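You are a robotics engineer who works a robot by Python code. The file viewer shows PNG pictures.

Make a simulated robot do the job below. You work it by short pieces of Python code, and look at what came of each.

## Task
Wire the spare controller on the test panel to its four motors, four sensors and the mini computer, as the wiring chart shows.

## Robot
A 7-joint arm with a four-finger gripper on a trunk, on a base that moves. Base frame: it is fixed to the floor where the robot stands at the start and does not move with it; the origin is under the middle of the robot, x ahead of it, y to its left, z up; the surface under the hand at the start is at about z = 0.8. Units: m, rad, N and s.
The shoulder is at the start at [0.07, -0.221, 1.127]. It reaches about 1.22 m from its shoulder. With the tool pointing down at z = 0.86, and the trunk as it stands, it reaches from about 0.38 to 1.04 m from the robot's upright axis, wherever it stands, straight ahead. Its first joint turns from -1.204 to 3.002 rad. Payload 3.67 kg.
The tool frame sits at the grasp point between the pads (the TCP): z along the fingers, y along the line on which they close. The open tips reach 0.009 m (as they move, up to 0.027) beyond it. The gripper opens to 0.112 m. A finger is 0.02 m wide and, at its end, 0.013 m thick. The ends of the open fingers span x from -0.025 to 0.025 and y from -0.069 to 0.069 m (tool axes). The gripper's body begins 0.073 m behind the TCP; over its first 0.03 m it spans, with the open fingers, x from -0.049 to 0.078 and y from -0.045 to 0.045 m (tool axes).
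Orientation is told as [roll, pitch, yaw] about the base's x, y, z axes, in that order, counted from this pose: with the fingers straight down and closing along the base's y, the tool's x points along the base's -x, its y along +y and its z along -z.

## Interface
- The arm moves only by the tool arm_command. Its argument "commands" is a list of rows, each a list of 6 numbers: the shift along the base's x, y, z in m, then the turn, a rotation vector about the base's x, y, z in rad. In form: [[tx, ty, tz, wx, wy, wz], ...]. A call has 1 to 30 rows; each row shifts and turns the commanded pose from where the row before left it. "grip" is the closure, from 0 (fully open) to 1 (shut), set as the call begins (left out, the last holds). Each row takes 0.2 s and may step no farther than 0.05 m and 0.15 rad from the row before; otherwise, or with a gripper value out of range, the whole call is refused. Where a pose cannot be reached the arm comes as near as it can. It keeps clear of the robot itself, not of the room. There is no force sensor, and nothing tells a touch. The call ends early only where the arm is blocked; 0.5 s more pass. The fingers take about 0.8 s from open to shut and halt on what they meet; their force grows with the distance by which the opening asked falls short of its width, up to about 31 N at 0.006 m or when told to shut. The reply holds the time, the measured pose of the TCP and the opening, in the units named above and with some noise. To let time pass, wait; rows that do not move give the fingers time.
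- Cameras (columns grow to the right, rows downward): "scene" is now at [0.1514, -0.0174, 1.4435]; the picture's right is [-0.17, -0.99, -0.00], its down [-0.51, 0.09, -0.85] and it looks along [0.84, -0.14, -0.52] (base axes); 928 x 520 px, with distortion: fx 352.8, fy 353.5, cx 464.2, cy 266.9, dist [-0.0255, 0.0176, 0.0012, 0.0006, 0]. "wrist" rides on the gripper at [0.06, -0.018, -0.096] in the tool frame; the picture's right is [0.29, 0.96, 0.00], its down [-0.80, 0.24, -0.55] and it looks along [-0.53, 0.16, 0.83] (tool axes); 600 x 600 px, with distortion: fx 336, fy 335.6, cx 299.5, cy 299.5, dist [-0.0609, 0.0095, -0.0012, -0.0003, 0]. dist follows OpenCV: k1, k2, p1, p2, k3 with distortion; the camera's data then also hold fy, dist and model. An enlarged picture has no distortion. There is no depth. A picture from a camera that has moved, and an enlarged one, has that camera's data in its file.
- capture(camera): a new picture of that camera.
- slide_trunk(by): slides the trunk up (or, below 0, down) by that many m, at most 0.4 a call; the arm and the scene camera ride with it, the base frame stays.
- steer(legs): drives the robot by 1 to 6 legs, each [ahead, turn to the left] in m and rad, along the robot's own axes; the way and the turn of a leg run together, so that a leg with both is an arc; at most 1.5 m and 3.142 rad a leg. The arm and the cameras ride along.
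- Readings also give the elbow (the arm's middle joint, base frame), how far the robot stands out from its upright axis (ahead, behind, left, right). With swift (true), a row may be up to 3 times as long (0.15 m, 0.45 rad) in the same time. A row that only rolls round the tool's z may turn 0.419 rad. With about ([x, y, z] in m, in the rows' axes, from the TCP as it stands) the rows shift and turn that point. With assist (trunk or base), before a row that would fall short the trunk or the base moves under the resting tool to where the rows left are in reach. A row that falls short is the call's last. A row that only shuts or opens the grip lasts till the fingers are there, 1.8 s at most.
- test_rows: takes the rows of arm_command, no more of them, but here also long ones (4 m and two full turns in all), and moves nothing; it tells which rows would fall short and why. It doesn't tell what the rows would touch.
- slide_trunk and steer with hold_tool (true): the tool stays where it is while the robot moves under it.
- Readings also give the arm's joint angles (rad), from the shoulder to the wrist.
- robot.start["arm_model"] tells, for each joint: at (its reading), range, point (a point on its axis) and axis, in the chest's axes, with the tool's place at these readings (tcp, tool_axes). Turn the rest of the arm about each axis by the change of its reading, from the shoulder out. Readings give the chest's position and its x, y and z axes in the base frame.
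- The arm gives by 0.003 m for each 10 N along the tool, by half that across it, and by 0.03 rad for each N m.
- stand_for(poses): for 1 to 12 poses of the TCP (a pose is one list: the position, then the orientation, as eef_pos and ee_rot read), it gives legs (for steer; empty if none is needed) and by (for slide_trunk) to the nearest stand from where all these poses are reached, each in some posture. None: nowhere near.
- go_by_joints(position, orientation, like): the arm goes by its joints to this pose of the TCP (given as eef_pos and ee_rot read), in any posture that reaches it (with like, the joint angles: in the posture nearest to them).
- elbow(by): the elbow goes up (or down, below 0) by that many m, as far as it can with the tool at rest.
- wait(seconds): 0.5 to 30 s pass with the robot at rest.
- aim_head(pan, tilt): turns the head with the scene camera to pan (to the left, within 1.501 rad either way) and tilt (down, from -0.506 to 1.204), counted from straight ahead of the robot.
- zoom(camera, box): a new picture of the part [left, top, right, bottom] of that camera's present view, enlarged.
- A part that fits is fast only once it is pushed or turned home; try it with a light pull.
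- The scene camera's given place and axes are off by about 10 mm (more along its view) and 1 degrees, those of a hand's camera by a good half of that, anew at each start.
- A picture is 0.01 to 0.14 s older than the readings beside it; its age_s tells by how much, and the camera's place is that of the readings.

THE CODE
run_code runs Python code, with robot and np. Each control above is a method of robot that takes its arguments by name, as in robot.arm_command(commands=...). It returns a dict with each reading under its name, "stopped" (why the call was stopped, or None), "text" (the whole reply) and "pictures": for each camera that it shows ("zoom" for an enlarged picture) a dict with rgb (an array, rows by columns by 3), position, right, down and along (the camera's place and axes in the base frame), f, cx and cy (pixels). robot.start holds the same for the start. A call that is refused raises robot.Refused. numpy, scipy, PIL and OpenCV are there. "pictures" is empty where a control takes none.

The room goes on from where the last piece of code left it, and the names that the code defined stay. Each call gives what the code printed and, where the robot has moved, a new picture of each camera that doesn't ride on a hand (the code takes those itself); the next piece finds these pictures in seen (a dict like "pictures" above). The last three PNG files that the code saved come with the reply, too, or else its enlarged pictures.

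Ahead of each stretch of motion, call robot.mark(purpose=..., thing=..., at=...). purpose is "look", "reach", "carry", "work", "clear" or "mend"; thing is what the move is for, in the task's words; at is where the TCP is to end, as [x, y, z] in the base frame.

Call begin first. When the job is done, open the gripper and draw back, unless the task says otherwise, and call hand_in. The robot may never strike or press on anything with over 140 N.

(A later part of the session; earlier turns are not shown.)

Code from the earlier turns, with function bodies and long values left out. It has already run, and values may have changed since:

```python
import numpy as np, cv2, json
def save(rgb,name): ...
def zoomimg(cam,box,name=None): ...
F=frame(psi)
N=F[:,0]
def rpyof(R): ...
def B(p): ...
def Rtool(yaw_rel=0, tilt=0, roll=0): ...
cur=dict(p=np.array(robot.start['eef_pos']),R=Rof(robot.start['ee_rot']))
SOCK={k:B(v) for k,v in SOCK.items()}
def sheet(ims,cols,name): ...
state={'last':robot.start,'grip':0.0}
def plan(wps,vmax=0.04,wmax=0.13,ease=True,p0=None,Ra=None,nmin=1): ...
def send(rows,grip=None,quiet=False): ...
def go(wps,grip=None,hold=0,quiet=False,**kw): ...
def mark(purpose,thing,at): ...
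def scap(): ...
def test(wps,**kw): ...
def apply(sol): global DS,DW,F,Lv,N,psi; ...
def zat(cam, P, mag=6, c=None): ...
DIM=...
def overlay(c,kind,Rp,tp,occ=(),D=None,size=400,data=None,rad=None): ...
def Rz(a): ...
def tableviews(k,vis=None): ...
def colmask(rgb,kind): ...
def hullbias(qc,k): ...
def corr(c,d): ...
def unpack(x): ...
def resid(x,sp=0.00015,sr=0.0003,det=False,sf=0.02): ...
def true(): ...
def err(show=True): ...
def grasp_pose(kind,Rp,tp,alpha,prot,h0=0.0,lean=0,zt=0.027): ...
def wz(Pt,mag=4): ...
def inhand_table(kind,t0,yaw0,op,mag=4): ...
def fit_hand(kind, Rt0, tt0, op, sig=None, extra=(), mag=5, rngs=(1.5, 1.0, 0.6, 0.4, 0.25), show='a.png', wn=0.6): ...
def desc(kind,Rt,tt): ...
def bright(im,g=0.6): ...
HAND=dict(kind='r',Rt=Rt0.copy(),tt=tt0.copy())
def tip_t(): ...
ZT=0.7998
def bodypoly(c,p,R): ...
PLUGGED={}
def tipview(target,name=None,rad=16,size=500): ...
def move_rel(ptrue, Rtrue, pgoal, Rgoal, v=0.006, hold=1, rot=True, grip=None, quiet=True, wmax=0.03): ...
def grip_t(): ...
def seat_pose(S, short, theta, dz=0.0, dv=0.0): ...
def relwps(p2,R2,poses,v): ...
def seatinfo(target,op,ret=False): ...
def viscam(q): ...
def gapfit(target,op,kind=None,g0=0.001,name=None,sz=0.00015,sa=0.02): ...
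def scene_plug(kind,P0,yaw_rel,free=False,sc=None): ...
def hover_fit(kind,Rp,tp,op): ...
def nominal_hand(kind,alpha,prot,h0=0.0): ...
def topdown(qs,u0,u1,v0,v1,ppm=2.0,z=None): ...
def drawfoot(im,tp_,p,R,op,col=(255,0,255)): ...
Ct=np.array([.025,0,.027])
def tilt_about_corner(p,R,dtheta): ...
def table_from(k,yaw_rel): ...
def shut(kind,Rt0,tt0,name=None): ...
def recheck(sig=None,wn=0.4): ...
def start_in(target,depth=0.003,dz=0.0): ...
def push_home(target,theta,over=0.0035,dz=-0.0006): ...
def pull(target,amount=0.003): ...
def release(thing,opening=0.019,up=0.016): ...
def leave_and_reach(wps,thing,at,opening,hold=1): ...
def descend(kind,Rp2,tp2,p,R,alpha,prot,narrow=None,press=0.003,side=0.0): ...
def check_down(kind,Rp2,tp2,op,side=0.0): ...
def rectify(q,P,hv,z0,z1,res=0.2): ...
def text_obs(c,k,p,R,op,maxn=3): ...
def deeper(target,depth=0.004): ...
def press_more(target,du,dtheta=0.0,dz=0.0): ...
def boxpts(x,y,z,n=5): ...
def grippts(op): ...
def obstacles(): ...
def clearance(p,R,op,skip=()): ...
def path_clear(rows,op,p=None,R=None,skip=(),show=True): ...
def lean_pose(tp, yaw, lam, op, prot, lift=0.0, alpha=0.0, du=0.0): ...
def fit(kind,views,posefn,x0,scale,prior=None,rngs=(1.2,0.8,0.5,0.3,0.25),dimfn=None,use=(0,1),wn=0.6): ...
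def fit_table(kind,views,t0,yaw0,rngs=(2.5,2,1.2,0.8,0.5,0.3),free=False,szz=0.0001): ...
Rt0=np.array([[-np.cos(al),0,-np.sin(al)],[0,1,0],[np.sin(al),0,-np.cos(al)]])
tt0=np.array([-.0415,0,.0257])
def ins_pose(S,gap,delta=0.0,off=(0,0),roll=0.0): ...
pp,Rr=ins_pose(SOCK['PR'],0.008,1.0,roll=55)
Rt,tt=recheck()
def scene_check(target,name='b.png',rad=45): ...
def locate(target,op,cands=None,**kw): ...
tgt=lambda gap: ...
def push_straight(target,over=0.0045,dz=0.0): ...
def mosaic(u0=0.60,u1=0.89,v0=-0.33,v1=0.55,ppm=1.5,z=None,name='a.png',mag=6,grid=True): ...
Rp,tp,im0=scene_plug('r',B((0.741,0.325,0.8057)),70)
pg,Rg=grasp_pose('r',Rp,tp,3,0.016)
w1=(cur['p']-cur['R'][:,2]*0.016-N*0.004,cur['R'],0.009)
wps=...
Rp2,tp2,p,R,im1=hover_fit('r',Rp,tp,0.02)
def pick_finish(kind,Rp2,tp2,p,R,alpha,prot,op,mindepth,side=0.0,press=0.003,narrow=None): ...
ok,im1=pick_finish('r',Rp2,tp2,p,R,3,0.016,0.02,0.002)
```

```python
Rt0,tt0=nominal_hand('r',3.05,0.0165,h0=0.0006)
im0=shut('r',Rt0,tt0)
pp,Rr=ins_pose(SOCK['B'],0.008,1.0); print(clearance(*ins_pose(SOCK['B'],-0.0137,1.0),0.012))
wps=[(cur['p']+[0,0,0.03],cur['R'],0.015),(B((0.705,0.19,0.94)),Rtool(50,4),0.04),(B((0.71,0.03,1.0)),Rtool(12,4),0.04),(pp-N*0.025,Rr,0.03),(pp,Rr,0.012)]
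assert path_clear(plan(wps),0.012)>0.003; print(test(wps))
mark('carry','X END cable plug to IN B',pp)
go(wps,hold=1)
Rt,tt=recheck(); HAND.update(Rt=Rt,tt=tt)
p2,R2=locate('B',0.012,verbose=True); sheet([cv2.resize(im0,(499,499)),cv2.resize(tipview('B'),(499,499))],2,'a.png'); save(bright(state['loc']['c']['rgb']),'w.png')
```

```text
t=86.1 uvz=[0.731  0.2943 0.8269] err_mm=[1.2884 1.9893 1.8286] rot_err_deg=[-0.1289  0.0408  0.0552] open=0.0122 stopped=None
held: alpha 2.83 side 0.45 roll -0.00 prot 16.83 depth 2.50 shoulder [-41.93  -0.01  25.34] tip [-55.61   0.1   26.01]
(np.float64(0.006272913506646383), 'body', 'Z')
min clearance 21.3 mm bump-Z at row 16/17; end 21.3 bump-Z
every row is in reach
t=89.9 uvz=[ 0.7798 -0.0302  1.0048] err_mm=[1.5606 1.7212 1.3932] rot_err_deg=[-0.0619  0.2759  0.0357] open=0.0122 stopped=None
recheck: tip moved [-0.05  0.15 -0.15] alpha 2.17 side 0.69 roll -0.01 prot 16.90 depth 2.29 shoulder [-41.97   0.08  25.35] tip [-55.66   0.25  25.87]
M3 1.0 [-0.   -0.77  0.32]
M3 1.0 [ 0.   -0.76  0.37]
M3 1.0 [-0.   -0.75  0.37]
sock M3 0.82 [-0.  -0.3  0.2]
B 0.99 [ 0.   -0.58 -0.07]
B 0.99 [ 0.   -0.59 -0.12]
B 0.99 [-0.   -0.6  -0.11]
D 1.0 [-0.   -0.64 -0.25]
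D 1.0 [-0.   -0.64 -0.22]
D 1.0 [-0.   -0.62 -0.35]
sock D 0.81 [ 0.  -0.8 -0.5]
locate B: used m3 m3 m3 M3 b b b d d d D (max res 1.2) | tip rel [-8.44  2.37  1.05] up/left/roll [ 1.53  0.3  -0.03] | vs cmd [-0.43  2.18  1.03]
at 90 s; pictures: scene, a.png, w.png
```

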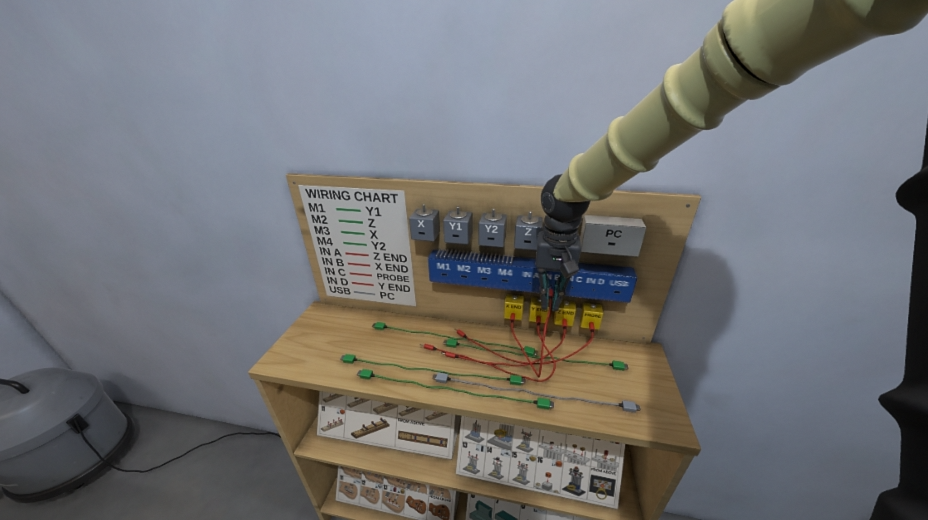

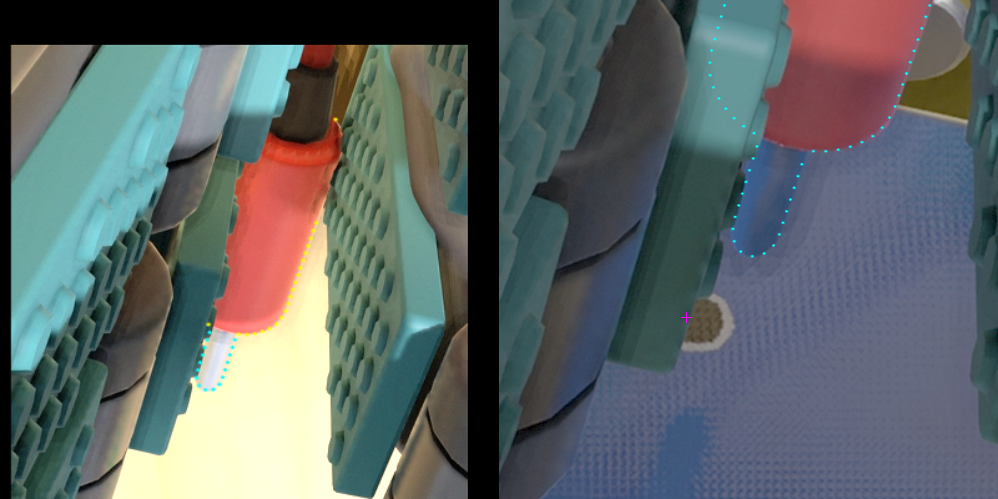

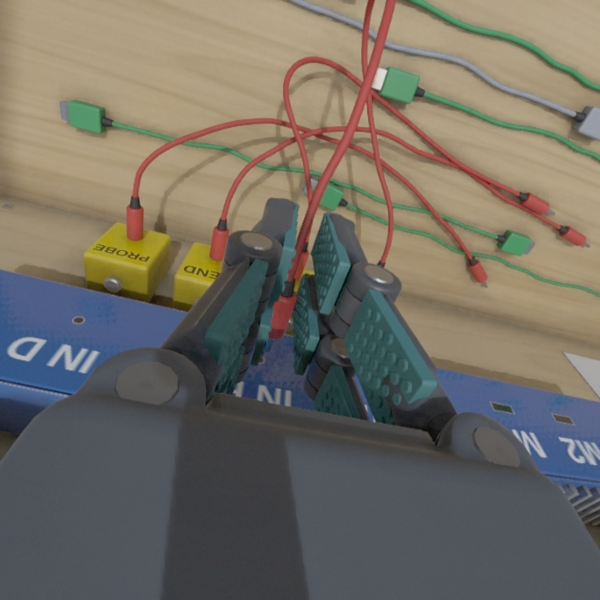

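```python
def enter(target,depth=0.004,tol=0.8,bias=(0,0)):
    S=SOCK[target]; ims=[]
    for it in range(3):
        L=state['loc']; d0=cur['p']-L['p']; lat=np.hypot(L['rel'][1]-bias[0],L['rel'][2]-bias[1]); gap=-L['rel'][0]/1000
        tg=lambda d:S+F@np.array([d,bias[0]/1000,bias[1]/1000])-L['R']@tip_t()+d0
        if lat>(tol if gap>0.004 else 1.0) and it<2:
            go([(tg(-0.002 if gap>0.004 else -gap+0.0007),cur['R'],0.003)],hold=1,ease=False,quiet=True); locate(target,HAND['op'])
        else:
            mid=max(-0.002,-gap+0.001)
            go([(tg(mid),cur['R'],0.003),(tg(depth),cur['R'],0.003)],hold=1,ease=False,quiet=True); locate(target,HAND['op'],usetarget=False); break
    L=state['loc']; return (L['rel'][0]>depth*1000-1.7 and np.hypot(*L['rel'][1:])<1.4),cv2.resize(tipview(target),(500,500))
def finish(target,theta=None,over=0.0045,dz=-0.0006):
    ims=[]
    g,im=push_straight(target,over) if theta is None else push_home(target,theta,over,dz)
    ims.append(im); L=state['loc']; defl=-(L['p']-cur['p'])@N
    if abs(state['last']['opening']-HAND['op'])>0.0015: print('GRIP CHANGED',state['last']['opening']); return False,ims
    if 0.0006<=g<0.003 and defl<0.0045:
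        g,im=press_more(target,g+0.001); ims.append(im)
    if g<0.0006 and abs(state['last']['opening']-HAND['op'])<0.0015:
        g2,im=pull(target,0.003); ims.append(im); return g2<0.0007,ims
    return False,ims
mark('work','X END cable plug into IN B',ins_pose(SOCK['B'],-0.0137,1.0)[0])
ok,i0=enter('B'); ims=[i0]
if ok: ok,i_=finish('B'); ims+=i_
print(ok); sheet(ims,3,'a.png')
im,tp_=mosaic(0.60,0.89,-0.2,0.35,2.0,name='b.png')
```

```text
locate B: used m3 m3 m3 M3 b b b d d d (max res 0.9) | tip rel [-1.69 -1.37  0.23] up/left/roll [1.48 0.35 0.05] | vs cmd [-0.09  0.72  1.32]
locate B: used m3 m3 m3 M3 b b b d d d D (max res 1.2) | tip rel [-0.62 -0.19  0.34] up/left/roll [1.5  0.37 0.04] | vs cmd [0.27 0.52 1.63]
locate B: used m3 m3 m3 M3 m4 m4 m4 b b b d d d (max res 1.9) | tip rel [2.86 0.38 0.4 ] up/left/roll [ 1.45  0.19 -0.03] | vs cmd [-0.85  1.11  2.08]
locate B: used m3 m3 m3 m4 m4 m4 b b b c c c C d d d D (max res 0.7) | tip rel [13.84  0.5  -0.54] up/left/roll [ 1.16  0.34 -0.01] | vs cmd [-4.24  1.4   1.49]
gap B: 0.16 mm  v,z [0.25 0.02] rot [-0.  -0.5  0.3] sd 0.22 | hand: alpha 2.82 side 0.63 roll -0.00 prot 16.57 depth 3.33 shoulder [-41.72  -0.08  24.49] tip [-55.4    0.07  25.16]
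t=95.3 uvz=[ 0.8007 -0.0327  1.002 ] err_mm=[3.5259 0.3483 0.2686] rot_err_deg=[ 0.0498 -0.0688 -0.014 ] open=0.0122 stopped=None
locate B: used m3 m3 m3 M3 m4 m4 m4 b b b c c c d d d D (max res 24.7) | tip rel [14.    0.46 -0.59] up/left/roll [ 1.77  0.24 -0.1 ] | vs cmd [2.91 1.5  0.83]
gap B: 0.32 mm  v,z [0.16 0.02] rot [-0.  -0.5  0.1] sd 0.22 | hand: alpha 3.46 side 0.58 roll -0.09 prot 16.23 depth 3.70 shoulder [-41.43  -0.17  24.28] tip [-55.1   -0.03  25.11]
True
at 95 s; pictures: scene, a.png, b.png
```

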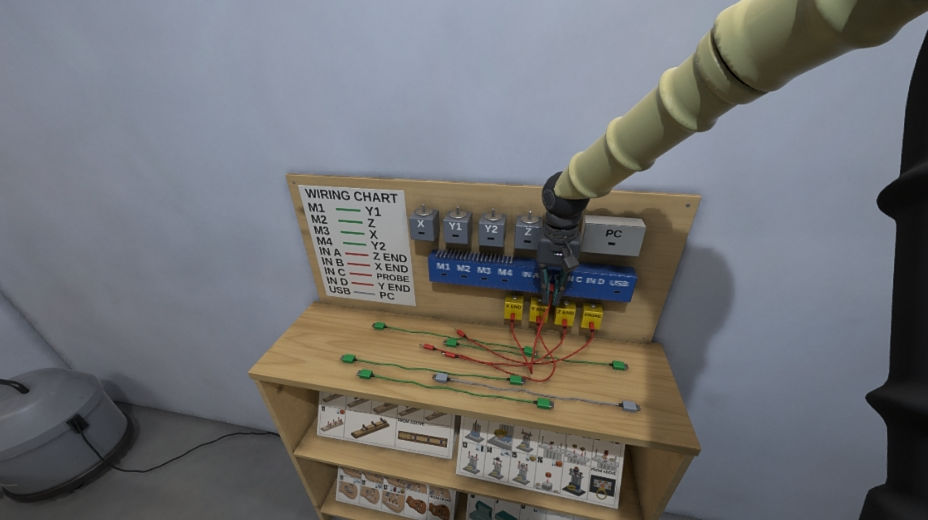

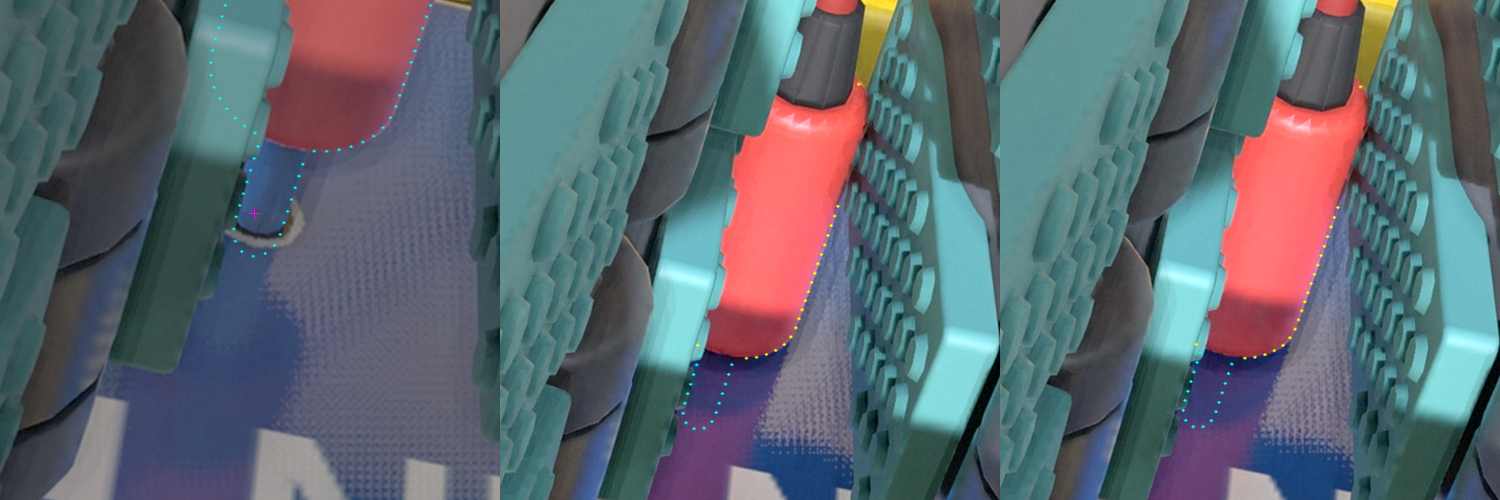

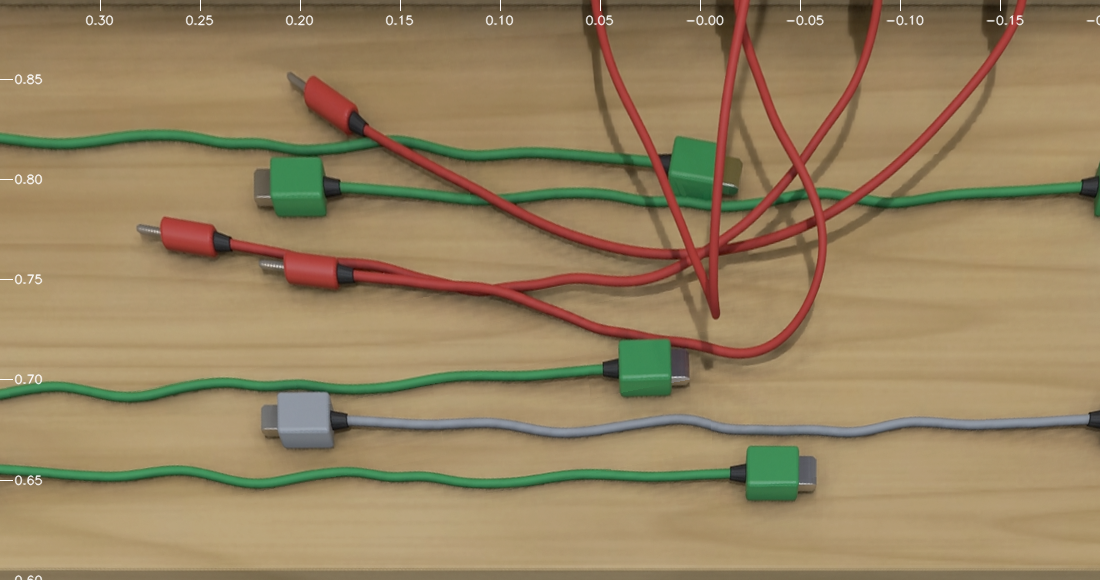

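```python
PLUGGED['B']='r3L'
Rp,tp,im0=scene_plug('r',B((0.751,0.195,0.8057)),88); yawp=np.arctan2(Rp[1,0],Rp[0,0])
ph,Rh,e=lean_pose(tp,yawp,-12,.017,.016,lift=0.006); print(e,np.degrees(rpyof(Rh)),Rh[:,2]@F)
w1=(cur['p']+F@np.array([-0.005,0,0.017]),cur['R'],0.009)
wps=[w1,(B((0.745,0.03,1.03)),Rtool(25,3,-3),0.035),(B((0.725,0.145,0.94)),Rtool(75,0,-10),0.045),(ph-Rh[:,2]*0.045,Rh,0.035),(ph-Rh[:,2]*0.014,Rh,0.02),(ph,Rh,0.009)]
assert path_clear(plan(wps),0.018,skip=('plugB',))>0.003; print(test(wps))
mark('clear','red cable plug in IN B',w1[0])
leave_and_reach(wps,'free plug of the Y END cable',ph,0.018)
Rp2,tp2,p,R,im1=hover_fit('r',Rp,tp,0.018); sheet([im0,im1],2,'a.png'); save(bright(zoomimg('wrist',[180,130,420,370])['rgb']),'b.png')
```

```text
plug shoulder [0.7528 0.2058 0.8056] yaw 82.2
0.002456914221482469 [-12.       0.      60.7849] [ 0.206  -0.0282 -0.9781]
min clearance 7.5 mm bump-Z at row 3/19; end 77.0 body-ctrl
every row is in reach
t=100.8 uvz=[0.7418 0.1656 0.836 ] err_mm=[ 0.7979 -0.5189  0.4744] rot_err_deg=[ 0.2305 -0.0064 -0.1086] open=0.0174 stopped=None
hover: shift vs scene [-0.1 -0.   0. ] alpha -0.02 side 1.03 roll -12.09 prot 15.96 depth -4.17 shoulder [-40.97  -0.47  31.43] tip [-54.67  -0.22  31.42]
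at 101 s; pictures: scene, a.png, b.png
```

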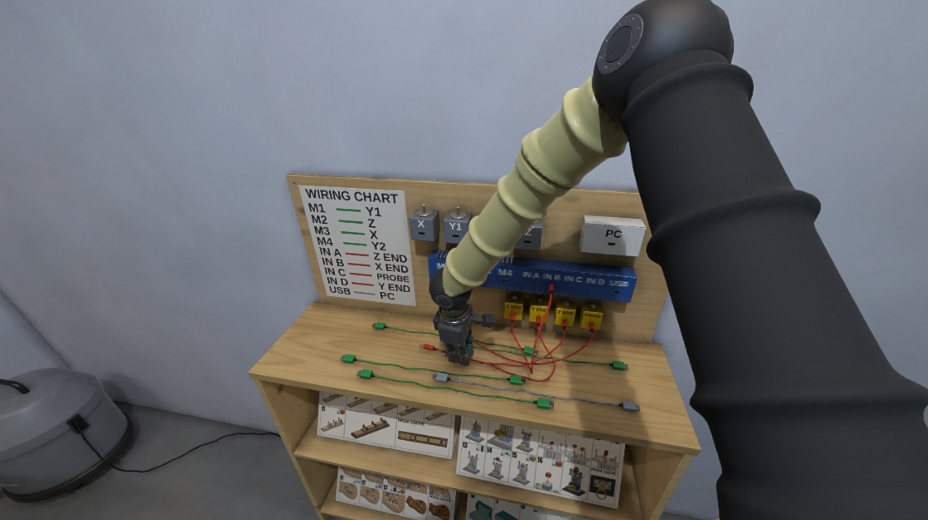

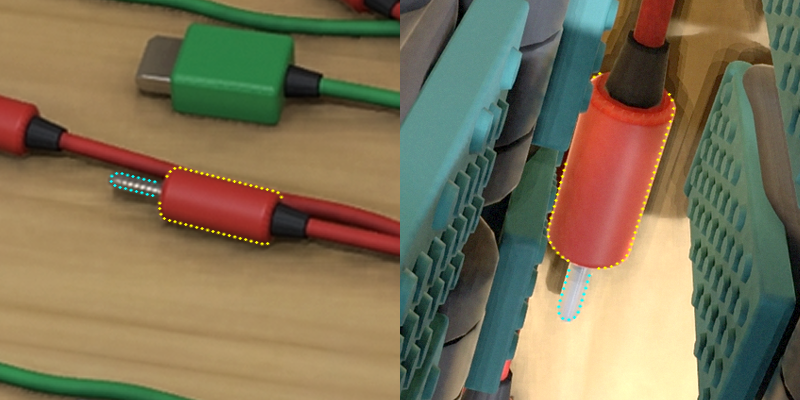

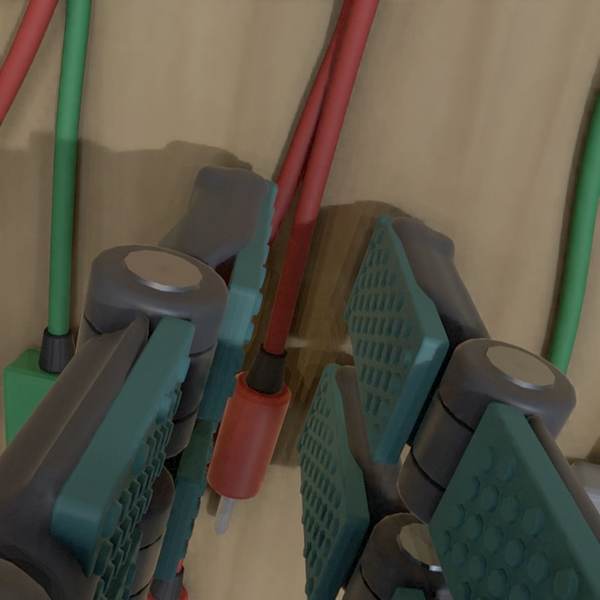

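```python
def lean_down(tp2,p,R,yaw,lam,op,prot=0.016,press=0.003):
    pg,Rg,e=lean_pose(tp2,yaw,lam,op,prot); d=pg-p; end=cur['p']+d; end[2]=pg[2]-press
    go([(cur['p']+d*0.8,cur['R'],0.004),(end,cur['R'],0.004)],hold=1,ease=False,quiet=True)
    Rp3,tp3,p,R,im1=hover_fit('r',Rz(yaw),tp2,op); print('z err',round((p-cur['p'])[2]*1000,1),'above rest',round((p-pg)[2]*1000,1))
    Rt,tt,x,sd,info=fit_hand('r',R.T@Rp3,R.T@(tp3-p),op,sig=[.005,.003,.003,.001,.004,.05],mag=6,rngs=(0.6,0.4,0.3)); print('free',desc('r',Rt,tt),'e',round(27-tt[2]*1000,2))
    return Rt,tt,im1
Rt,tt,im1=lean_down(tp2,p,R,yawp,-12,0.0174); save(im1,'a.png')
```

```text
hover: shift vs scene [ 0.3 -0.4  0. ] alpha -0.07 side 1.15 roll -12.02 prot 14.42 depth 2.98 shoulder [-39.42  -0.08  24.01] tip [-53.12   0.19  23.99]
z err 2.4 above rest -0.6
free alpha 0.29 side 1.10 roll -12.01 prot 13.63 depth 4.07 shoulder [-38.65  -0.2   23.01] tip [-52.35   0.06  23.08] e 3.99
at 102 s; pictures: scene, a.png
```

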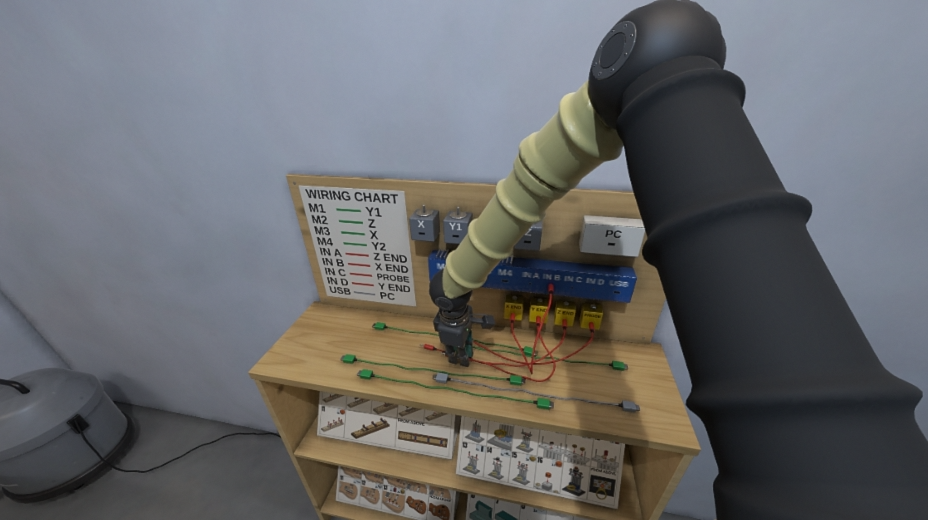

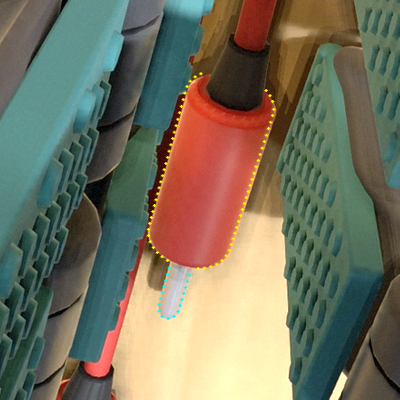

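```python
def shut(kind,Rt0,tt0,ease_up=0.0,sz=0.00015):
    r=send([[0,0,ease_up,0,0,0]],grip=1.0); op=r['opening']; W=DIM[kind]['W']
    if abs(op-W)>0.0018: raise RuntimeError(f'opening {op}')
    al=np.arctan2(Rt0[2,0],-Rt0[0,0]); Rt0=np.array([[-np.cos(al),0,-np.sin(al)],[0,1,0],[np.sin(al),0,-np.cos(al)]]); tt0=np.array([tt0[0],0,tt0[2]])
    Rt,tt,x,sd,info=fit_hand(kind,Rt0,tt0,W,sig=[.003,.0004,sz,.001 if kind=='r' else .015,.006,.01],mag=6)
    HAND.update(kind=kind,Rt=Rt,tt=tt,op=W); print('held:',desc(kind,Rt,tt))
    q,occ,Rw,tw,p,R=info; return overlay(dict(q,rgb=bright(q['rgb'],.7)),kind,Rw,tw,occ,size=400)
Rt0=np.diag([-1.,1,-1]); tt0=np.array([-.040,0,.0247])
im0=shut('r',Rt0,tt0,ease_up=0.001)
q,p,R=wz([-0.02,0,0.022],3); sheet([cv2.resize(im0,(600,600)),bright(q['rgb'])],2,'a.png')
for roll in(-35,-40,-45,50): print(roll,clearance(*ins_pose(SOCK['D'],-0.0137,1.0,roll=roll),0.012))
```

```text
t=102.4 uvz=[0.744  0.1655 0.8292] err_mm=[ 1.105  -0.3996  1.5017] rot_err_deg=[ 0.2305 -0.0063 -0.0514] open=0.0119 stopped=None
held: alpha -0.20 side 0.36 roll -0.00 prot 15.66 depth 2.26 shoulder [-40.65   0.    24.69] tip [-54.35   0.09  24.64]
-35 (np.float64(0.00024411277203206794), 'body', 'Z')
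-40 (np.float64(-0.009560360873563711), 'wrist', 'Z')
-45 (np.float64(-0.014159551998259134), 'wrist', 'Z')
50 (np.float64(0.010877942953845254), 'body', 'PC')
at 102 s; pictures: scene, a.png
```

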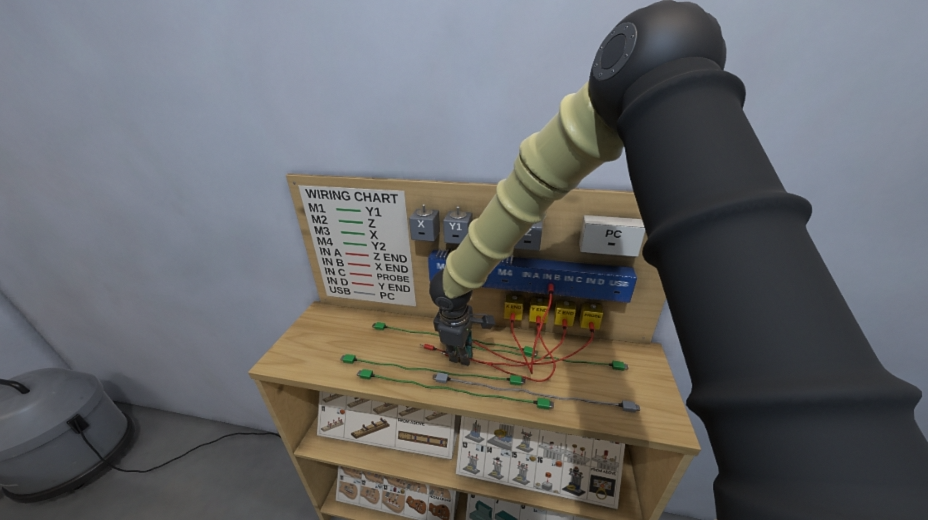

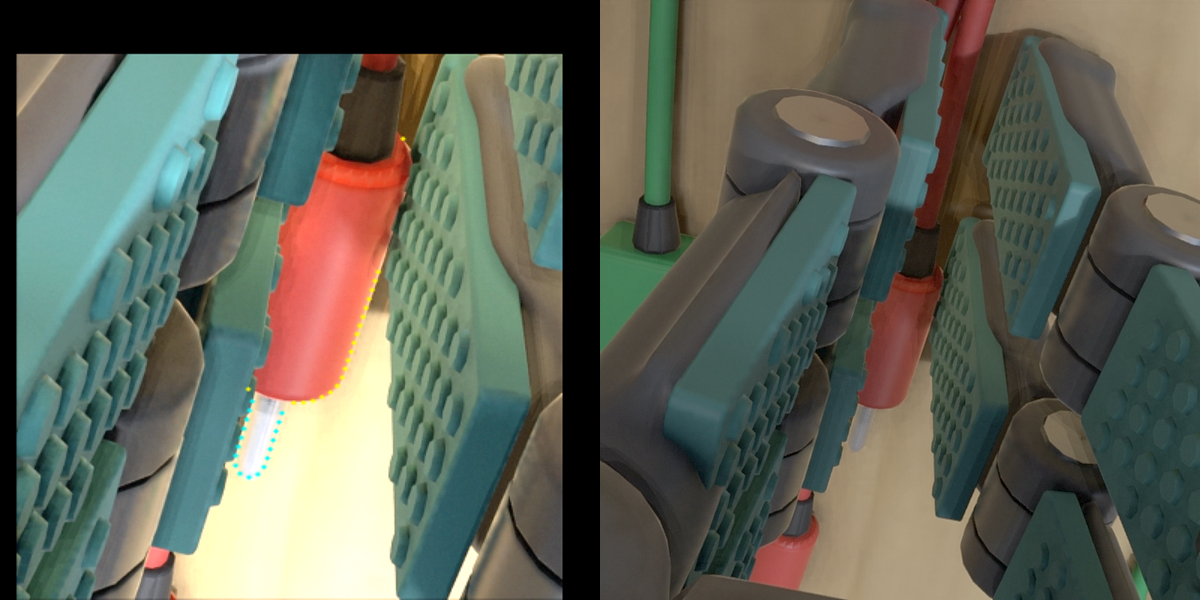

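```python
pp,Rr=ins_pose(SOCK['D'],0.008,1.0,roll=50)
wps=[(cur['p']+F@np.array([-0.008,0,0.03]),cur['R'],0.015),(B((0.665,0.085,0.89)),Rtool(65,0,0),0.04),(B((0.63,-0.03,0.92)),Rtool(38,0,15),0.04),(B((0.675,-0.135,0.985)),Rtool(8,0,38),0.04),(pp-N*0.025,Rr,0.03),(pp,Rr,0.012)]
assert path_clear(plan(wps),0.012)>0.003; print(test(wps))
mark('carry','Y END cable plug to IN D',pp)
go(wps,hold=1)
Rt,tt=recheck(); HAND.update(Rt=Rt,tt=tt)
p2,R2=locate('D',0.012,verbose=True); tipview('D','a.png'); save(bright(state['loc']['c']['rgb']),'w.png'); sq=scene_check('D')
```

```text
min clearance 16.3 mm bump-PC at row 19/20; end 16.3 bump-PC
every row is in reach
t=107.9 uvz=[ 0.7828 -0.1456  0.9964] err_mm=[ 2.0925  0.5939 -0.307 ] rot_err_deg=[ 0.0703 -0.1023 -0.2599] open=0.0119 stopped=None
recheck: tip moved [ 0.04  0.35 -0.12] alpha -0.68 side 0.67 roll -0.01 prot 15.65 depth 2.13 shoulder [-40.62   0.28  24.69] tip [-54.32   0.44  24.53]
A 0.99 [-0.   -1.33  0.53]
A 0.99 [-0.   -1.33  0.53]
A 0.99 [-0.   -1.57  0.43]
D 1.0 [-0.   -0.19  0.98]
D 1.0 [-0.   -0.19  0.98]
D 1.0 [-0.   -0.19  0.99]
sock D 0.72 [-0.   0.1  1.2]
locate D: used a a a d d d D (max res 1.6) | tip rel [-6.47 -0.21  1.07] up/left/roll [ 1.31 -1.21 49.92] | vs cmd [ 1.45 -0.06  0.64]
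scene socket score 0.87 shift px [-0.4 -0.7]
at 108 s; pictures: scene, a.png, w.png, b.png
```

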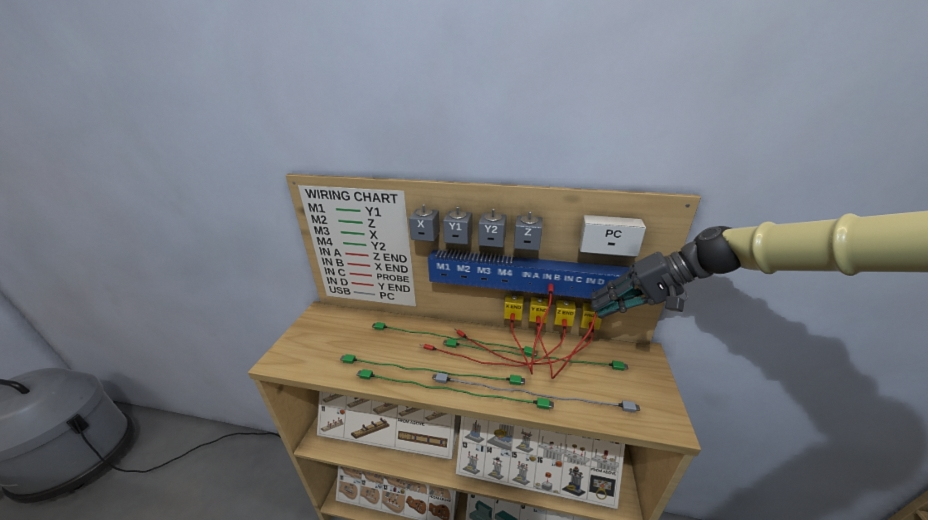

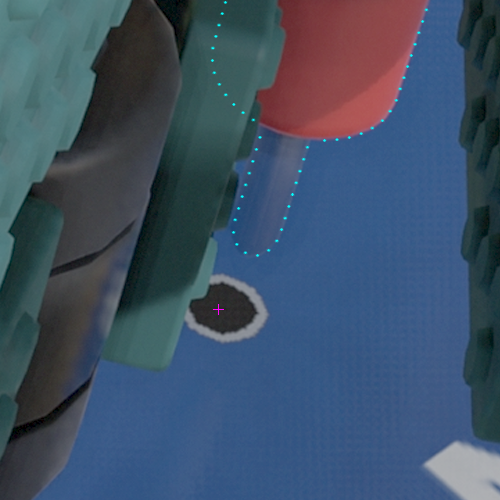

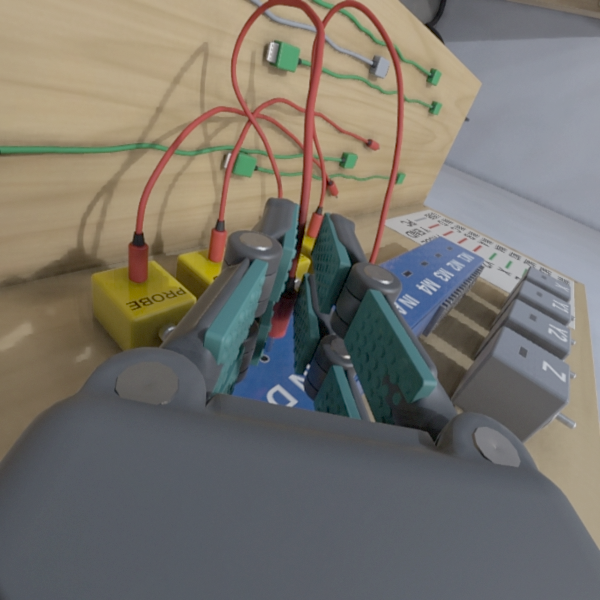

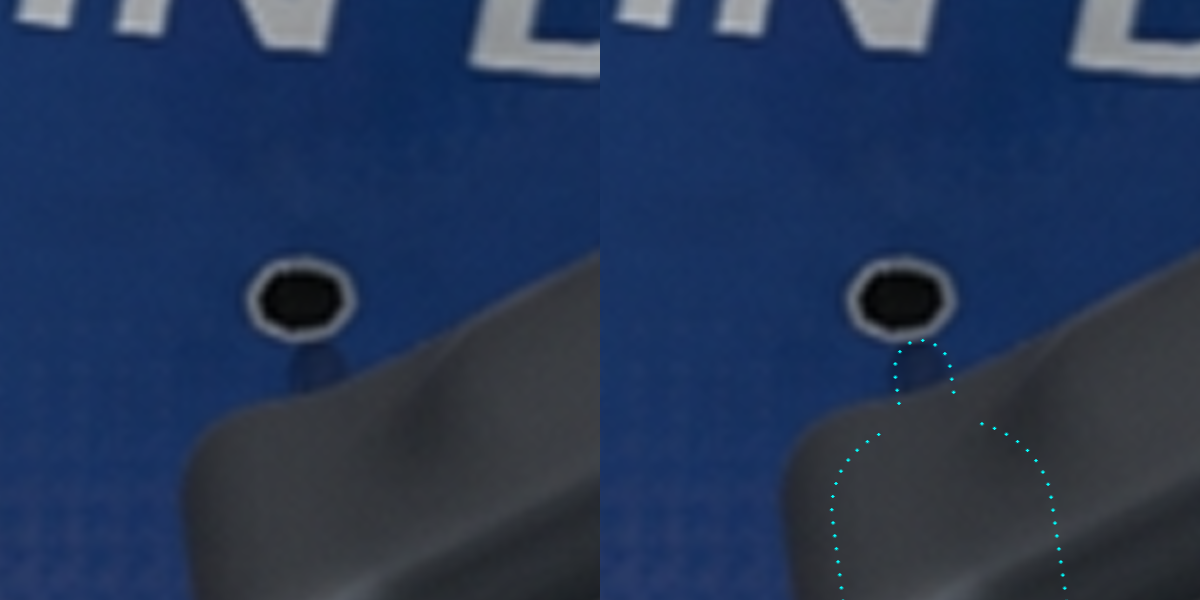

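```python
def enter(target,depth=0.004,tol=1.3,bias=(0,0),gain=0.8):
    S=SOCK[target]
    for it in range(3):
        L=state['loc']; le=(L['rel'][1:]-np.array(bias))/1000; lat=np.hypot(*le)*1000; gap=-L['rel'][0]/1000
        tg=lambda d:cur['p']+F@np.array([d+gap,-gain*le[0],-gain*le[1]])
        if lat>(tol if gap>0.004 else 1.0) and it<2:
            go([(tg(-0.002 if gap>0.004 else -gap+0.0007),cur['R'],0.003)],hold=1,ease=False,quiet=True); locate(target,HAND['op'])
        else:
            mid=max(-0.002,-gap+0.001)
            go([(tg(mid),cur['R'],0.003),(tg(depth),cur['R'],0.003)],hold=1,ease=False,quiet=True); locate(target,HAND['op'],usetarget=False); break
    L=state['loc']; return (L['rel'][0]>depth*1000-2.0 and np.hypot(*L['rel'][1:])<1.4),cv2.resize(tipview(target),(500,500))
mark('work','Y END cable plug into IN D',ins_pose(SOCK['D'],-0.0137,1.0,roll=50)[0])
ok,i0=enter('D'); ims=[i0]
if ok: ok,i_=finish('D'); ims+=i_
print(ok); sheet(ims,3,'a.png')
im,tp_=mosaic(0.60,0.89,-0.2,0.35,2.0,name='b.png')
```

```text
locate D: used a a a d d d (max res 0.2) | tip rel [2.99 0.32 0.3 ] up/left/roll [ 1.33 -1.12 49.99] | vs cmd [0.46 0.2  0.68]
locate D: used d d d usb (max res 1.0) | tip rel [14.18  1.01  0.19] up/left/roll [ 0.88 -0.71 49.84] | vs cmd [-3.77  1.13  1.04]
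gap D: -0.07 mm  v,z [0.42 0.19] rot [ 0.  -0.1 -0.2] sd 0.23 | hand: alpha 0.26 side 0.41 roll 49.85 prot 15.21 depth 1.87 shoulder [-40.22  -0.06  23.97] tip [-53.92   0.04  24.04]
t=112.0 uvz=[ 0.8036 -0.145   0.9967] err_mm=[3.5283 1.6549 0.8298] rot_err_deg=[-0.0491 -0.3868 -0.2606] open=0.0119 stopped=None
locate D: used a a a A b b b d d d usb (max res 4.7) | tip rel [14.2   0.94  0.31] up/left/roll [ 1.52 -1.19 50.07] | vs cmd [2.7  1.44 0.46]
gap D: 0.13 mm  v,z [0.42 0.18] rot [ 0.  -0.2 -0. ] sd 0.24 | hand: alpha 1.09 side 0.37 roll 50.09 prot 14.94 depth 2.05 shoulder [-40.    -0.06  23.9 ] tip [-53.7    0.03  24.17]
True
at 112 s; pictures: scene, a.png, b.png
```

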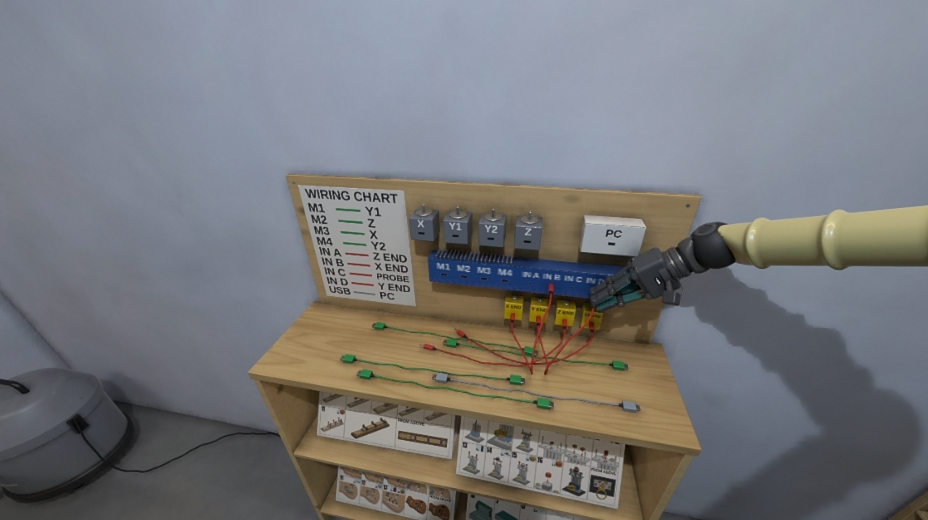

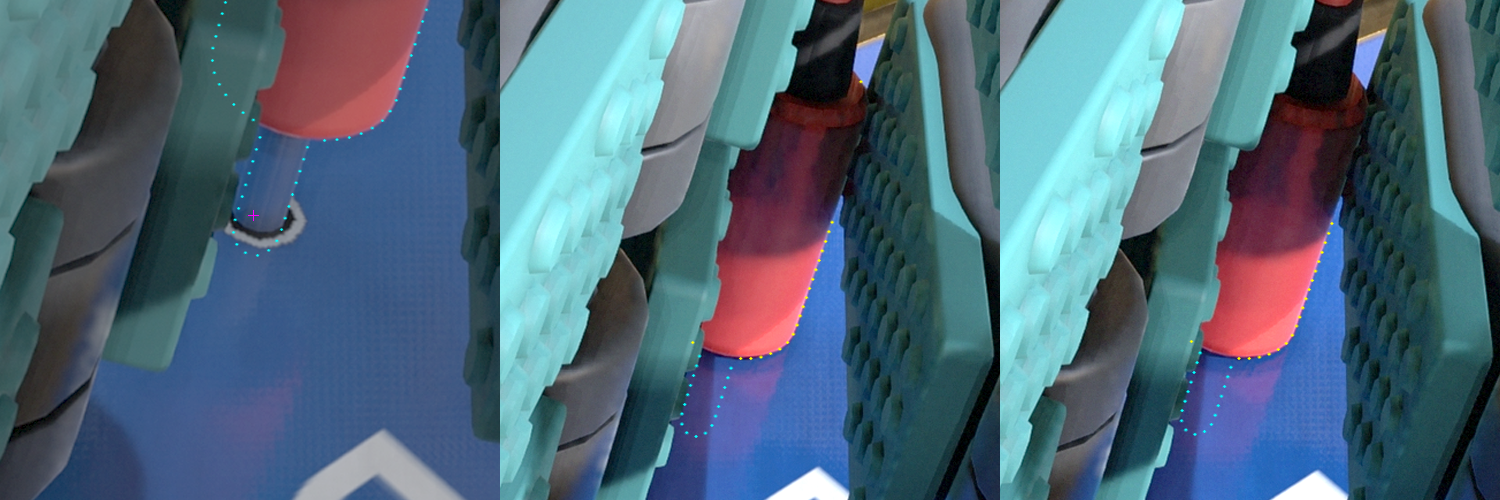

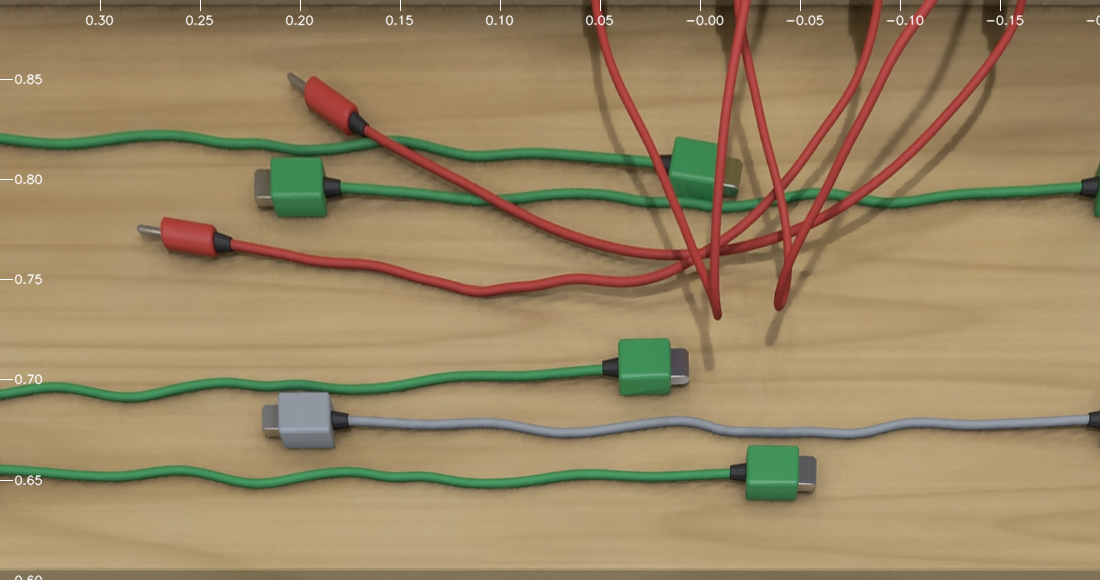

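```python
PLUGGED['D']='r1L'
Hs=dict(HAND)
Rt0,tt0=nominal_hand('r',4,0.0165,0.0005); HAND.update(Rt=Rt0,tt=tt0)
for roll in(10,15,20,25,30): print('A',roll,clearance(*ins_pose(SOCK['A'],-0.0137,1.0,roll=roll),0.018))
for roll in(0,-10,-15,-20,-25): print('C',roll,clearance(*ins_pose(SOCK['C'],-0.0137,1.0,roll=roll),0.018))
HAND.update(Hs)
Rp,tp,im0=scene_plug('r',B((0.768,0.255,0.8057)),80)
pg,Rg=grasp_pose('r',Rp,tp,4,0.0165); print(clearance(pg,Rg,0.017))
im,tp_=mosaic(0.72,0.87,0.10,0.30,5,name=None,z=0.806); drawfoot(im,tp_,pg,Rg,0.0165); save(im,'a.png')
```

```text
A 10 (np.float64(-0.008499003448180798), 'bump', 'Z')
A 15 (np.float64(0.0010248945885178475), 'bump', 'Z')
A 20 (np.float64(0.008560722799364595), 'body', 'Z')
A 25 (np.float64(0.008560722799364595), 'body', 'Z')
A 30 (np.float64(0.008729047181779866), 'body', 'Z')
C 0 (np.float64(-0.000684328630609965), 'bump', 'PC')
C -10 (np.float64(0.0064717179739759295), 'bump', 'PC')
C -15 (np.float64(0.011807783078026494), 'body', 'Z')
C -20 (np.float64(0.009911636811953395), 'body', 'Z')
C -25 (np.float64(0.005942362692520242), 'wrist', 'Z')
plug shoulder [0.7697 0.2665 0.8056] yaw 79.9
(np.float64(0.018381101967730684), 'wrist', 'Y1')
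at 112 s; pictures: a.png
```

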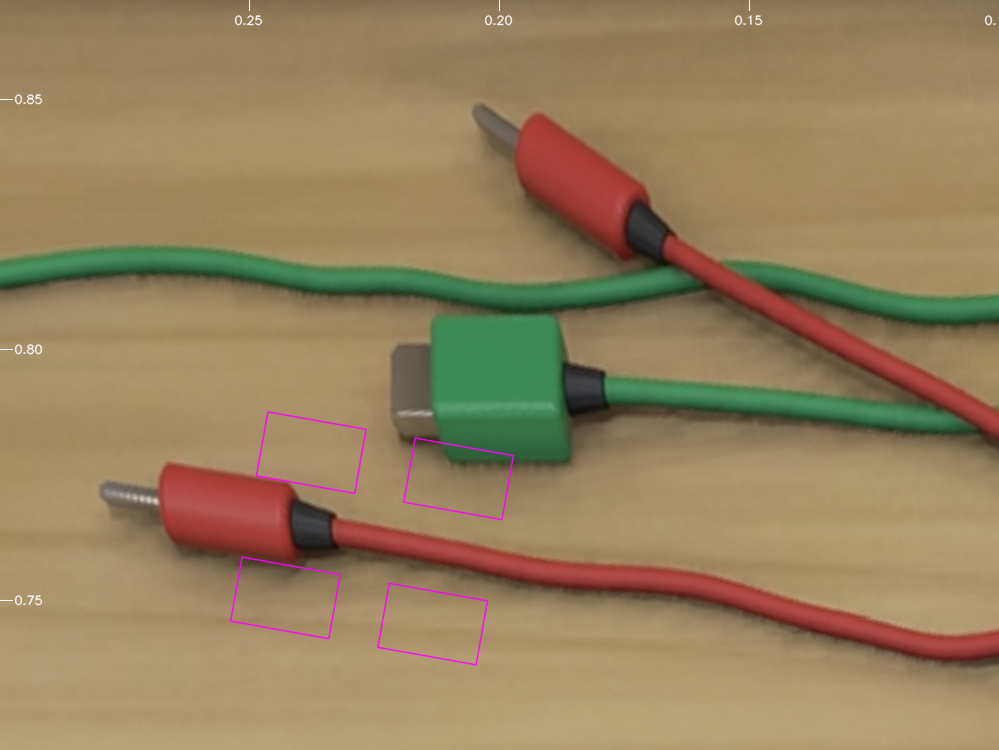

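```python
def turned(kind,Rp,tp,dyaw,prot=0.016):
    G=tp-Rp[:,0]*(prot+DIM[kind]['L'])/2; Rn=Rz(np.radians(dyaw))@Rp
    return Rn,G+Rn[:,0]*(prot+DIM[kind]['L'])/2
pg,Rg=grasp_pose('r',*turned('r',Rp,tp,-5),4,0.0165)
w1=(cur['p']-cur['R'][:,2]*0.016-N*0.005,cur['R'],0.009)
wps=[w1,(B((0.745,-0.12,1.045)),Rtool(5,0,28),0.035),(B((0.725,0.10,1.02)),Rtool(45,2,0),0.045),(pg+[0,0,0.06],Rg,0.045),(pg+[0,0,0.02],Rg,0.025),(pg+[0,0,0.005],Rg,0.01)]
assert path_clear(plan(wps),0.018,skip=('plugD',))>0.003; print(test(wps))
mark('clear','red cable plug in IN D',w1[0])
leave_and_reach(wps,'free plug of the Z END cable',pg,0.0175)
Rp2,tp2,p,R,im1=hover_fit('r',Rp,tp,0.0175); save(im1,'a.png'); save(bright(zoomimg('wrist',[180,130,420,370])['rgb']),'b.png')
```

```text
min clearance 7.2 mm bump-PC at row 3/22; end 21.3 wrist-Y1
every row is in reach
t=118.7 uvz=[0.7628 0.223  0.836 ] err_mm=[ 2.6415 -1.2508  2.5219] rot_err_deg=[-0.0301  0.0673  0.0856] open=0.0179 stopped=None
hover: shift vs scene [ 0.3  0.5 -0.1] alpha 4.00 side 5.50 roll 0.04 prot 17.04 depth -4.76 shoulder [-41.48   2.72  32.93] tip [-55.09   4.04  33.88]
at 119 s; pictures: scene, a.png, b.png
```

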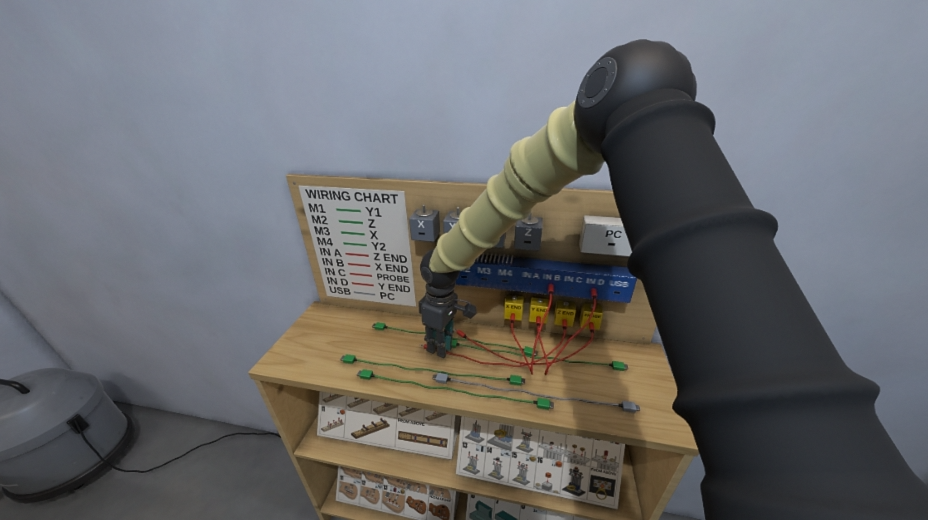

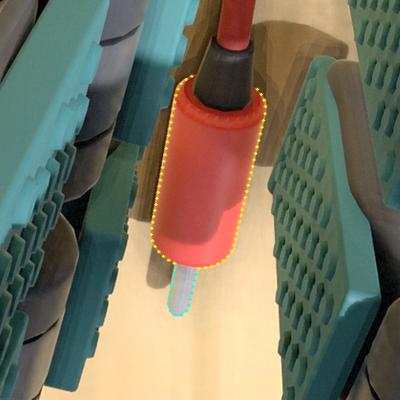

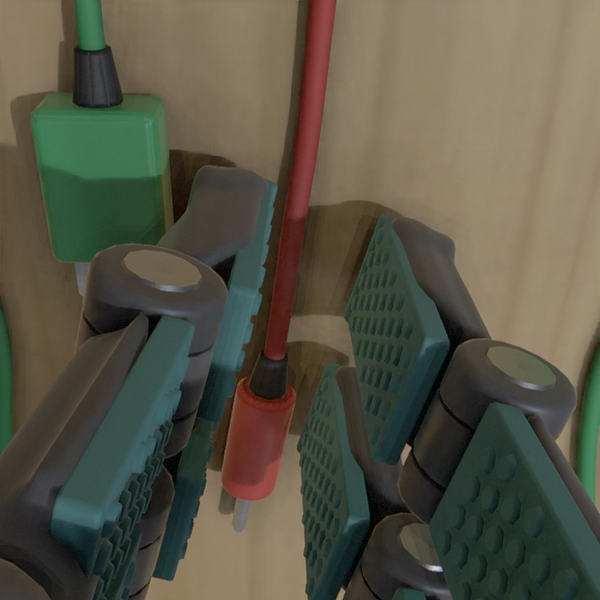

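```python
def pick_finish(kind,Rp2,tp2,p,R,alpha,prot,op,mindepth,side=0.0,press=0.003,narrow=None,dyaw=0):
    descend(kind,*turned(kind,Rp2,tp2,dyaw,prot),p,R,alpha,prot,side=side,press=press,narrow=narrow)
    op=narrow or op
    p,R=true(); Rp3,tp3,p,R,im1=hover_fit(kind,Rp2,tp2+R[:,1]*side*0.5,op)
    ch=((p+R@Ct)[2]-ZT); print('corner height',round(ch*1000,1),'z err',round((p-cur['p'])[2]*1000,1))
    Rt,tt,x,sd,info=fit_hand(kind,R.T@Rp3,R.T@(tp3-p),op,sig=[.005,.003,.003,.001 if kind=='r' else .01,.004,.05],mag=6,rngs=(0.8,0.5,0.3,0.25)); print('free',desc(kind,Rt,tt),'sd z',round(sd[2]*1000,2))
    dep=(tt-np.array([-.025,0,.027]))@Rt[:,2]; state['pre']=(Rt,tt,im1,ch)
    return dep>mindepth,im1
ok,im1=pick_finish('r',Rp2,tp2,p,R,4,0.0165,0.0179,0.0006,dyaw=-5,side=0.0005)
save(im1,'a.png'); assert ok
Rt0,tt0=nominal_hand('r',4.05,0.0165,h0=0.0004)
im0=shut('r',Rt0,tt0)
pp,Rr=ins_pose(SOCK['A'],0.008,1.0,roll=22); print(clearance(*ins_pose(SOCK['A'],-0.0137,1.0,roll=22),0.012))
wps=[(cur['p']+F@np.array([-0.003,-0.004,0.03]),cur['R'],0.015),(B((0.705,0.13,0.94)),Rtool(50,4,5),0.04),(B((0.715,0.035,1.0)),Rtool(12,4,18),0.04),(pp-N*0.025,Rr,0.03),(pp,Rr,0.012)]
assert path_clear(plan(wps),0.012)>0.003; print(test(wps))
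mark('carry','Z END cable plug to IN A',pp)
go(wps,hold=1)
Rt,tt=recheck(); HAND.update(Rt=Rt,tt=tt)
p2,R2=locate('A',0.012); sheet([cv2.resize(im0,(499,499)),cv2.resize(tipview('A'),(499,499))],2,'a.png'); save(bright(state['loc']['c']['rgb']),'w.png')
```

```text
hover: shift vs scene [0.2 1.1 0. ] alpha 4.03 side 5.58 roll -0.03 prot 16.45 depth 1.51 shoulder [-41.42   1.79  26.65] tip [-55.02   3.13  27.61]
corner height 0.7 z err 3.8
free alpha 3.90 side 5.58 roll -0.04 prot 16.48 depth 1.47 shoulder [-41.44   1.8   26.65] tip [-55.05   3.13  27.58] sd z 0.39
t=120.4 uvz=[0.7597 0.2241 0.8274] err_mm=[ 0.4157 -0.9059  1.9219] rot_err_deg=[-0.1408  0.0971  0.0856] open=0.0121 stopped=None
held: alpha 3.94 side -0.94 roll 0.00 prot 16.50 depth 1.86 shoulder [-41.58  -0.5   26.28] tip [-55.25  -0.72  27.22]
(np.float64(0.00899800631999137), 'body', 'Z')
min clearance 16.3 mm fingers-plugB at row 14/16; end 17.2 bump-Z
every row is in reach
t=124.3 uvz=[0.7782 0.0088 1.0048] err_mm=[0.2064 1.5365 2.9764] rot_err_deg=[-0.1224  0.006  -0.3594] open=0.0121 stopped=None
recheck: tip moved [-0.09  0.3   0.06] alpha 4.01 side -0.44 roll 0.00 prot 16.59 depth 1.84 shoulder [-41.68  -0.32  26.33] tip [-55.34  -0.43  27.28]
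locate A: used m2 m2 m2 m3 m3 m3 a a a c c (max res 0.4) | tip rel [-8.83  1.04  2.74] up/left/roll [ 1.17 -0.09 21.91] | vs cmd [-0.99  0.98  2.57]
at 124 s; pictures: scene, a.png, w.png
```

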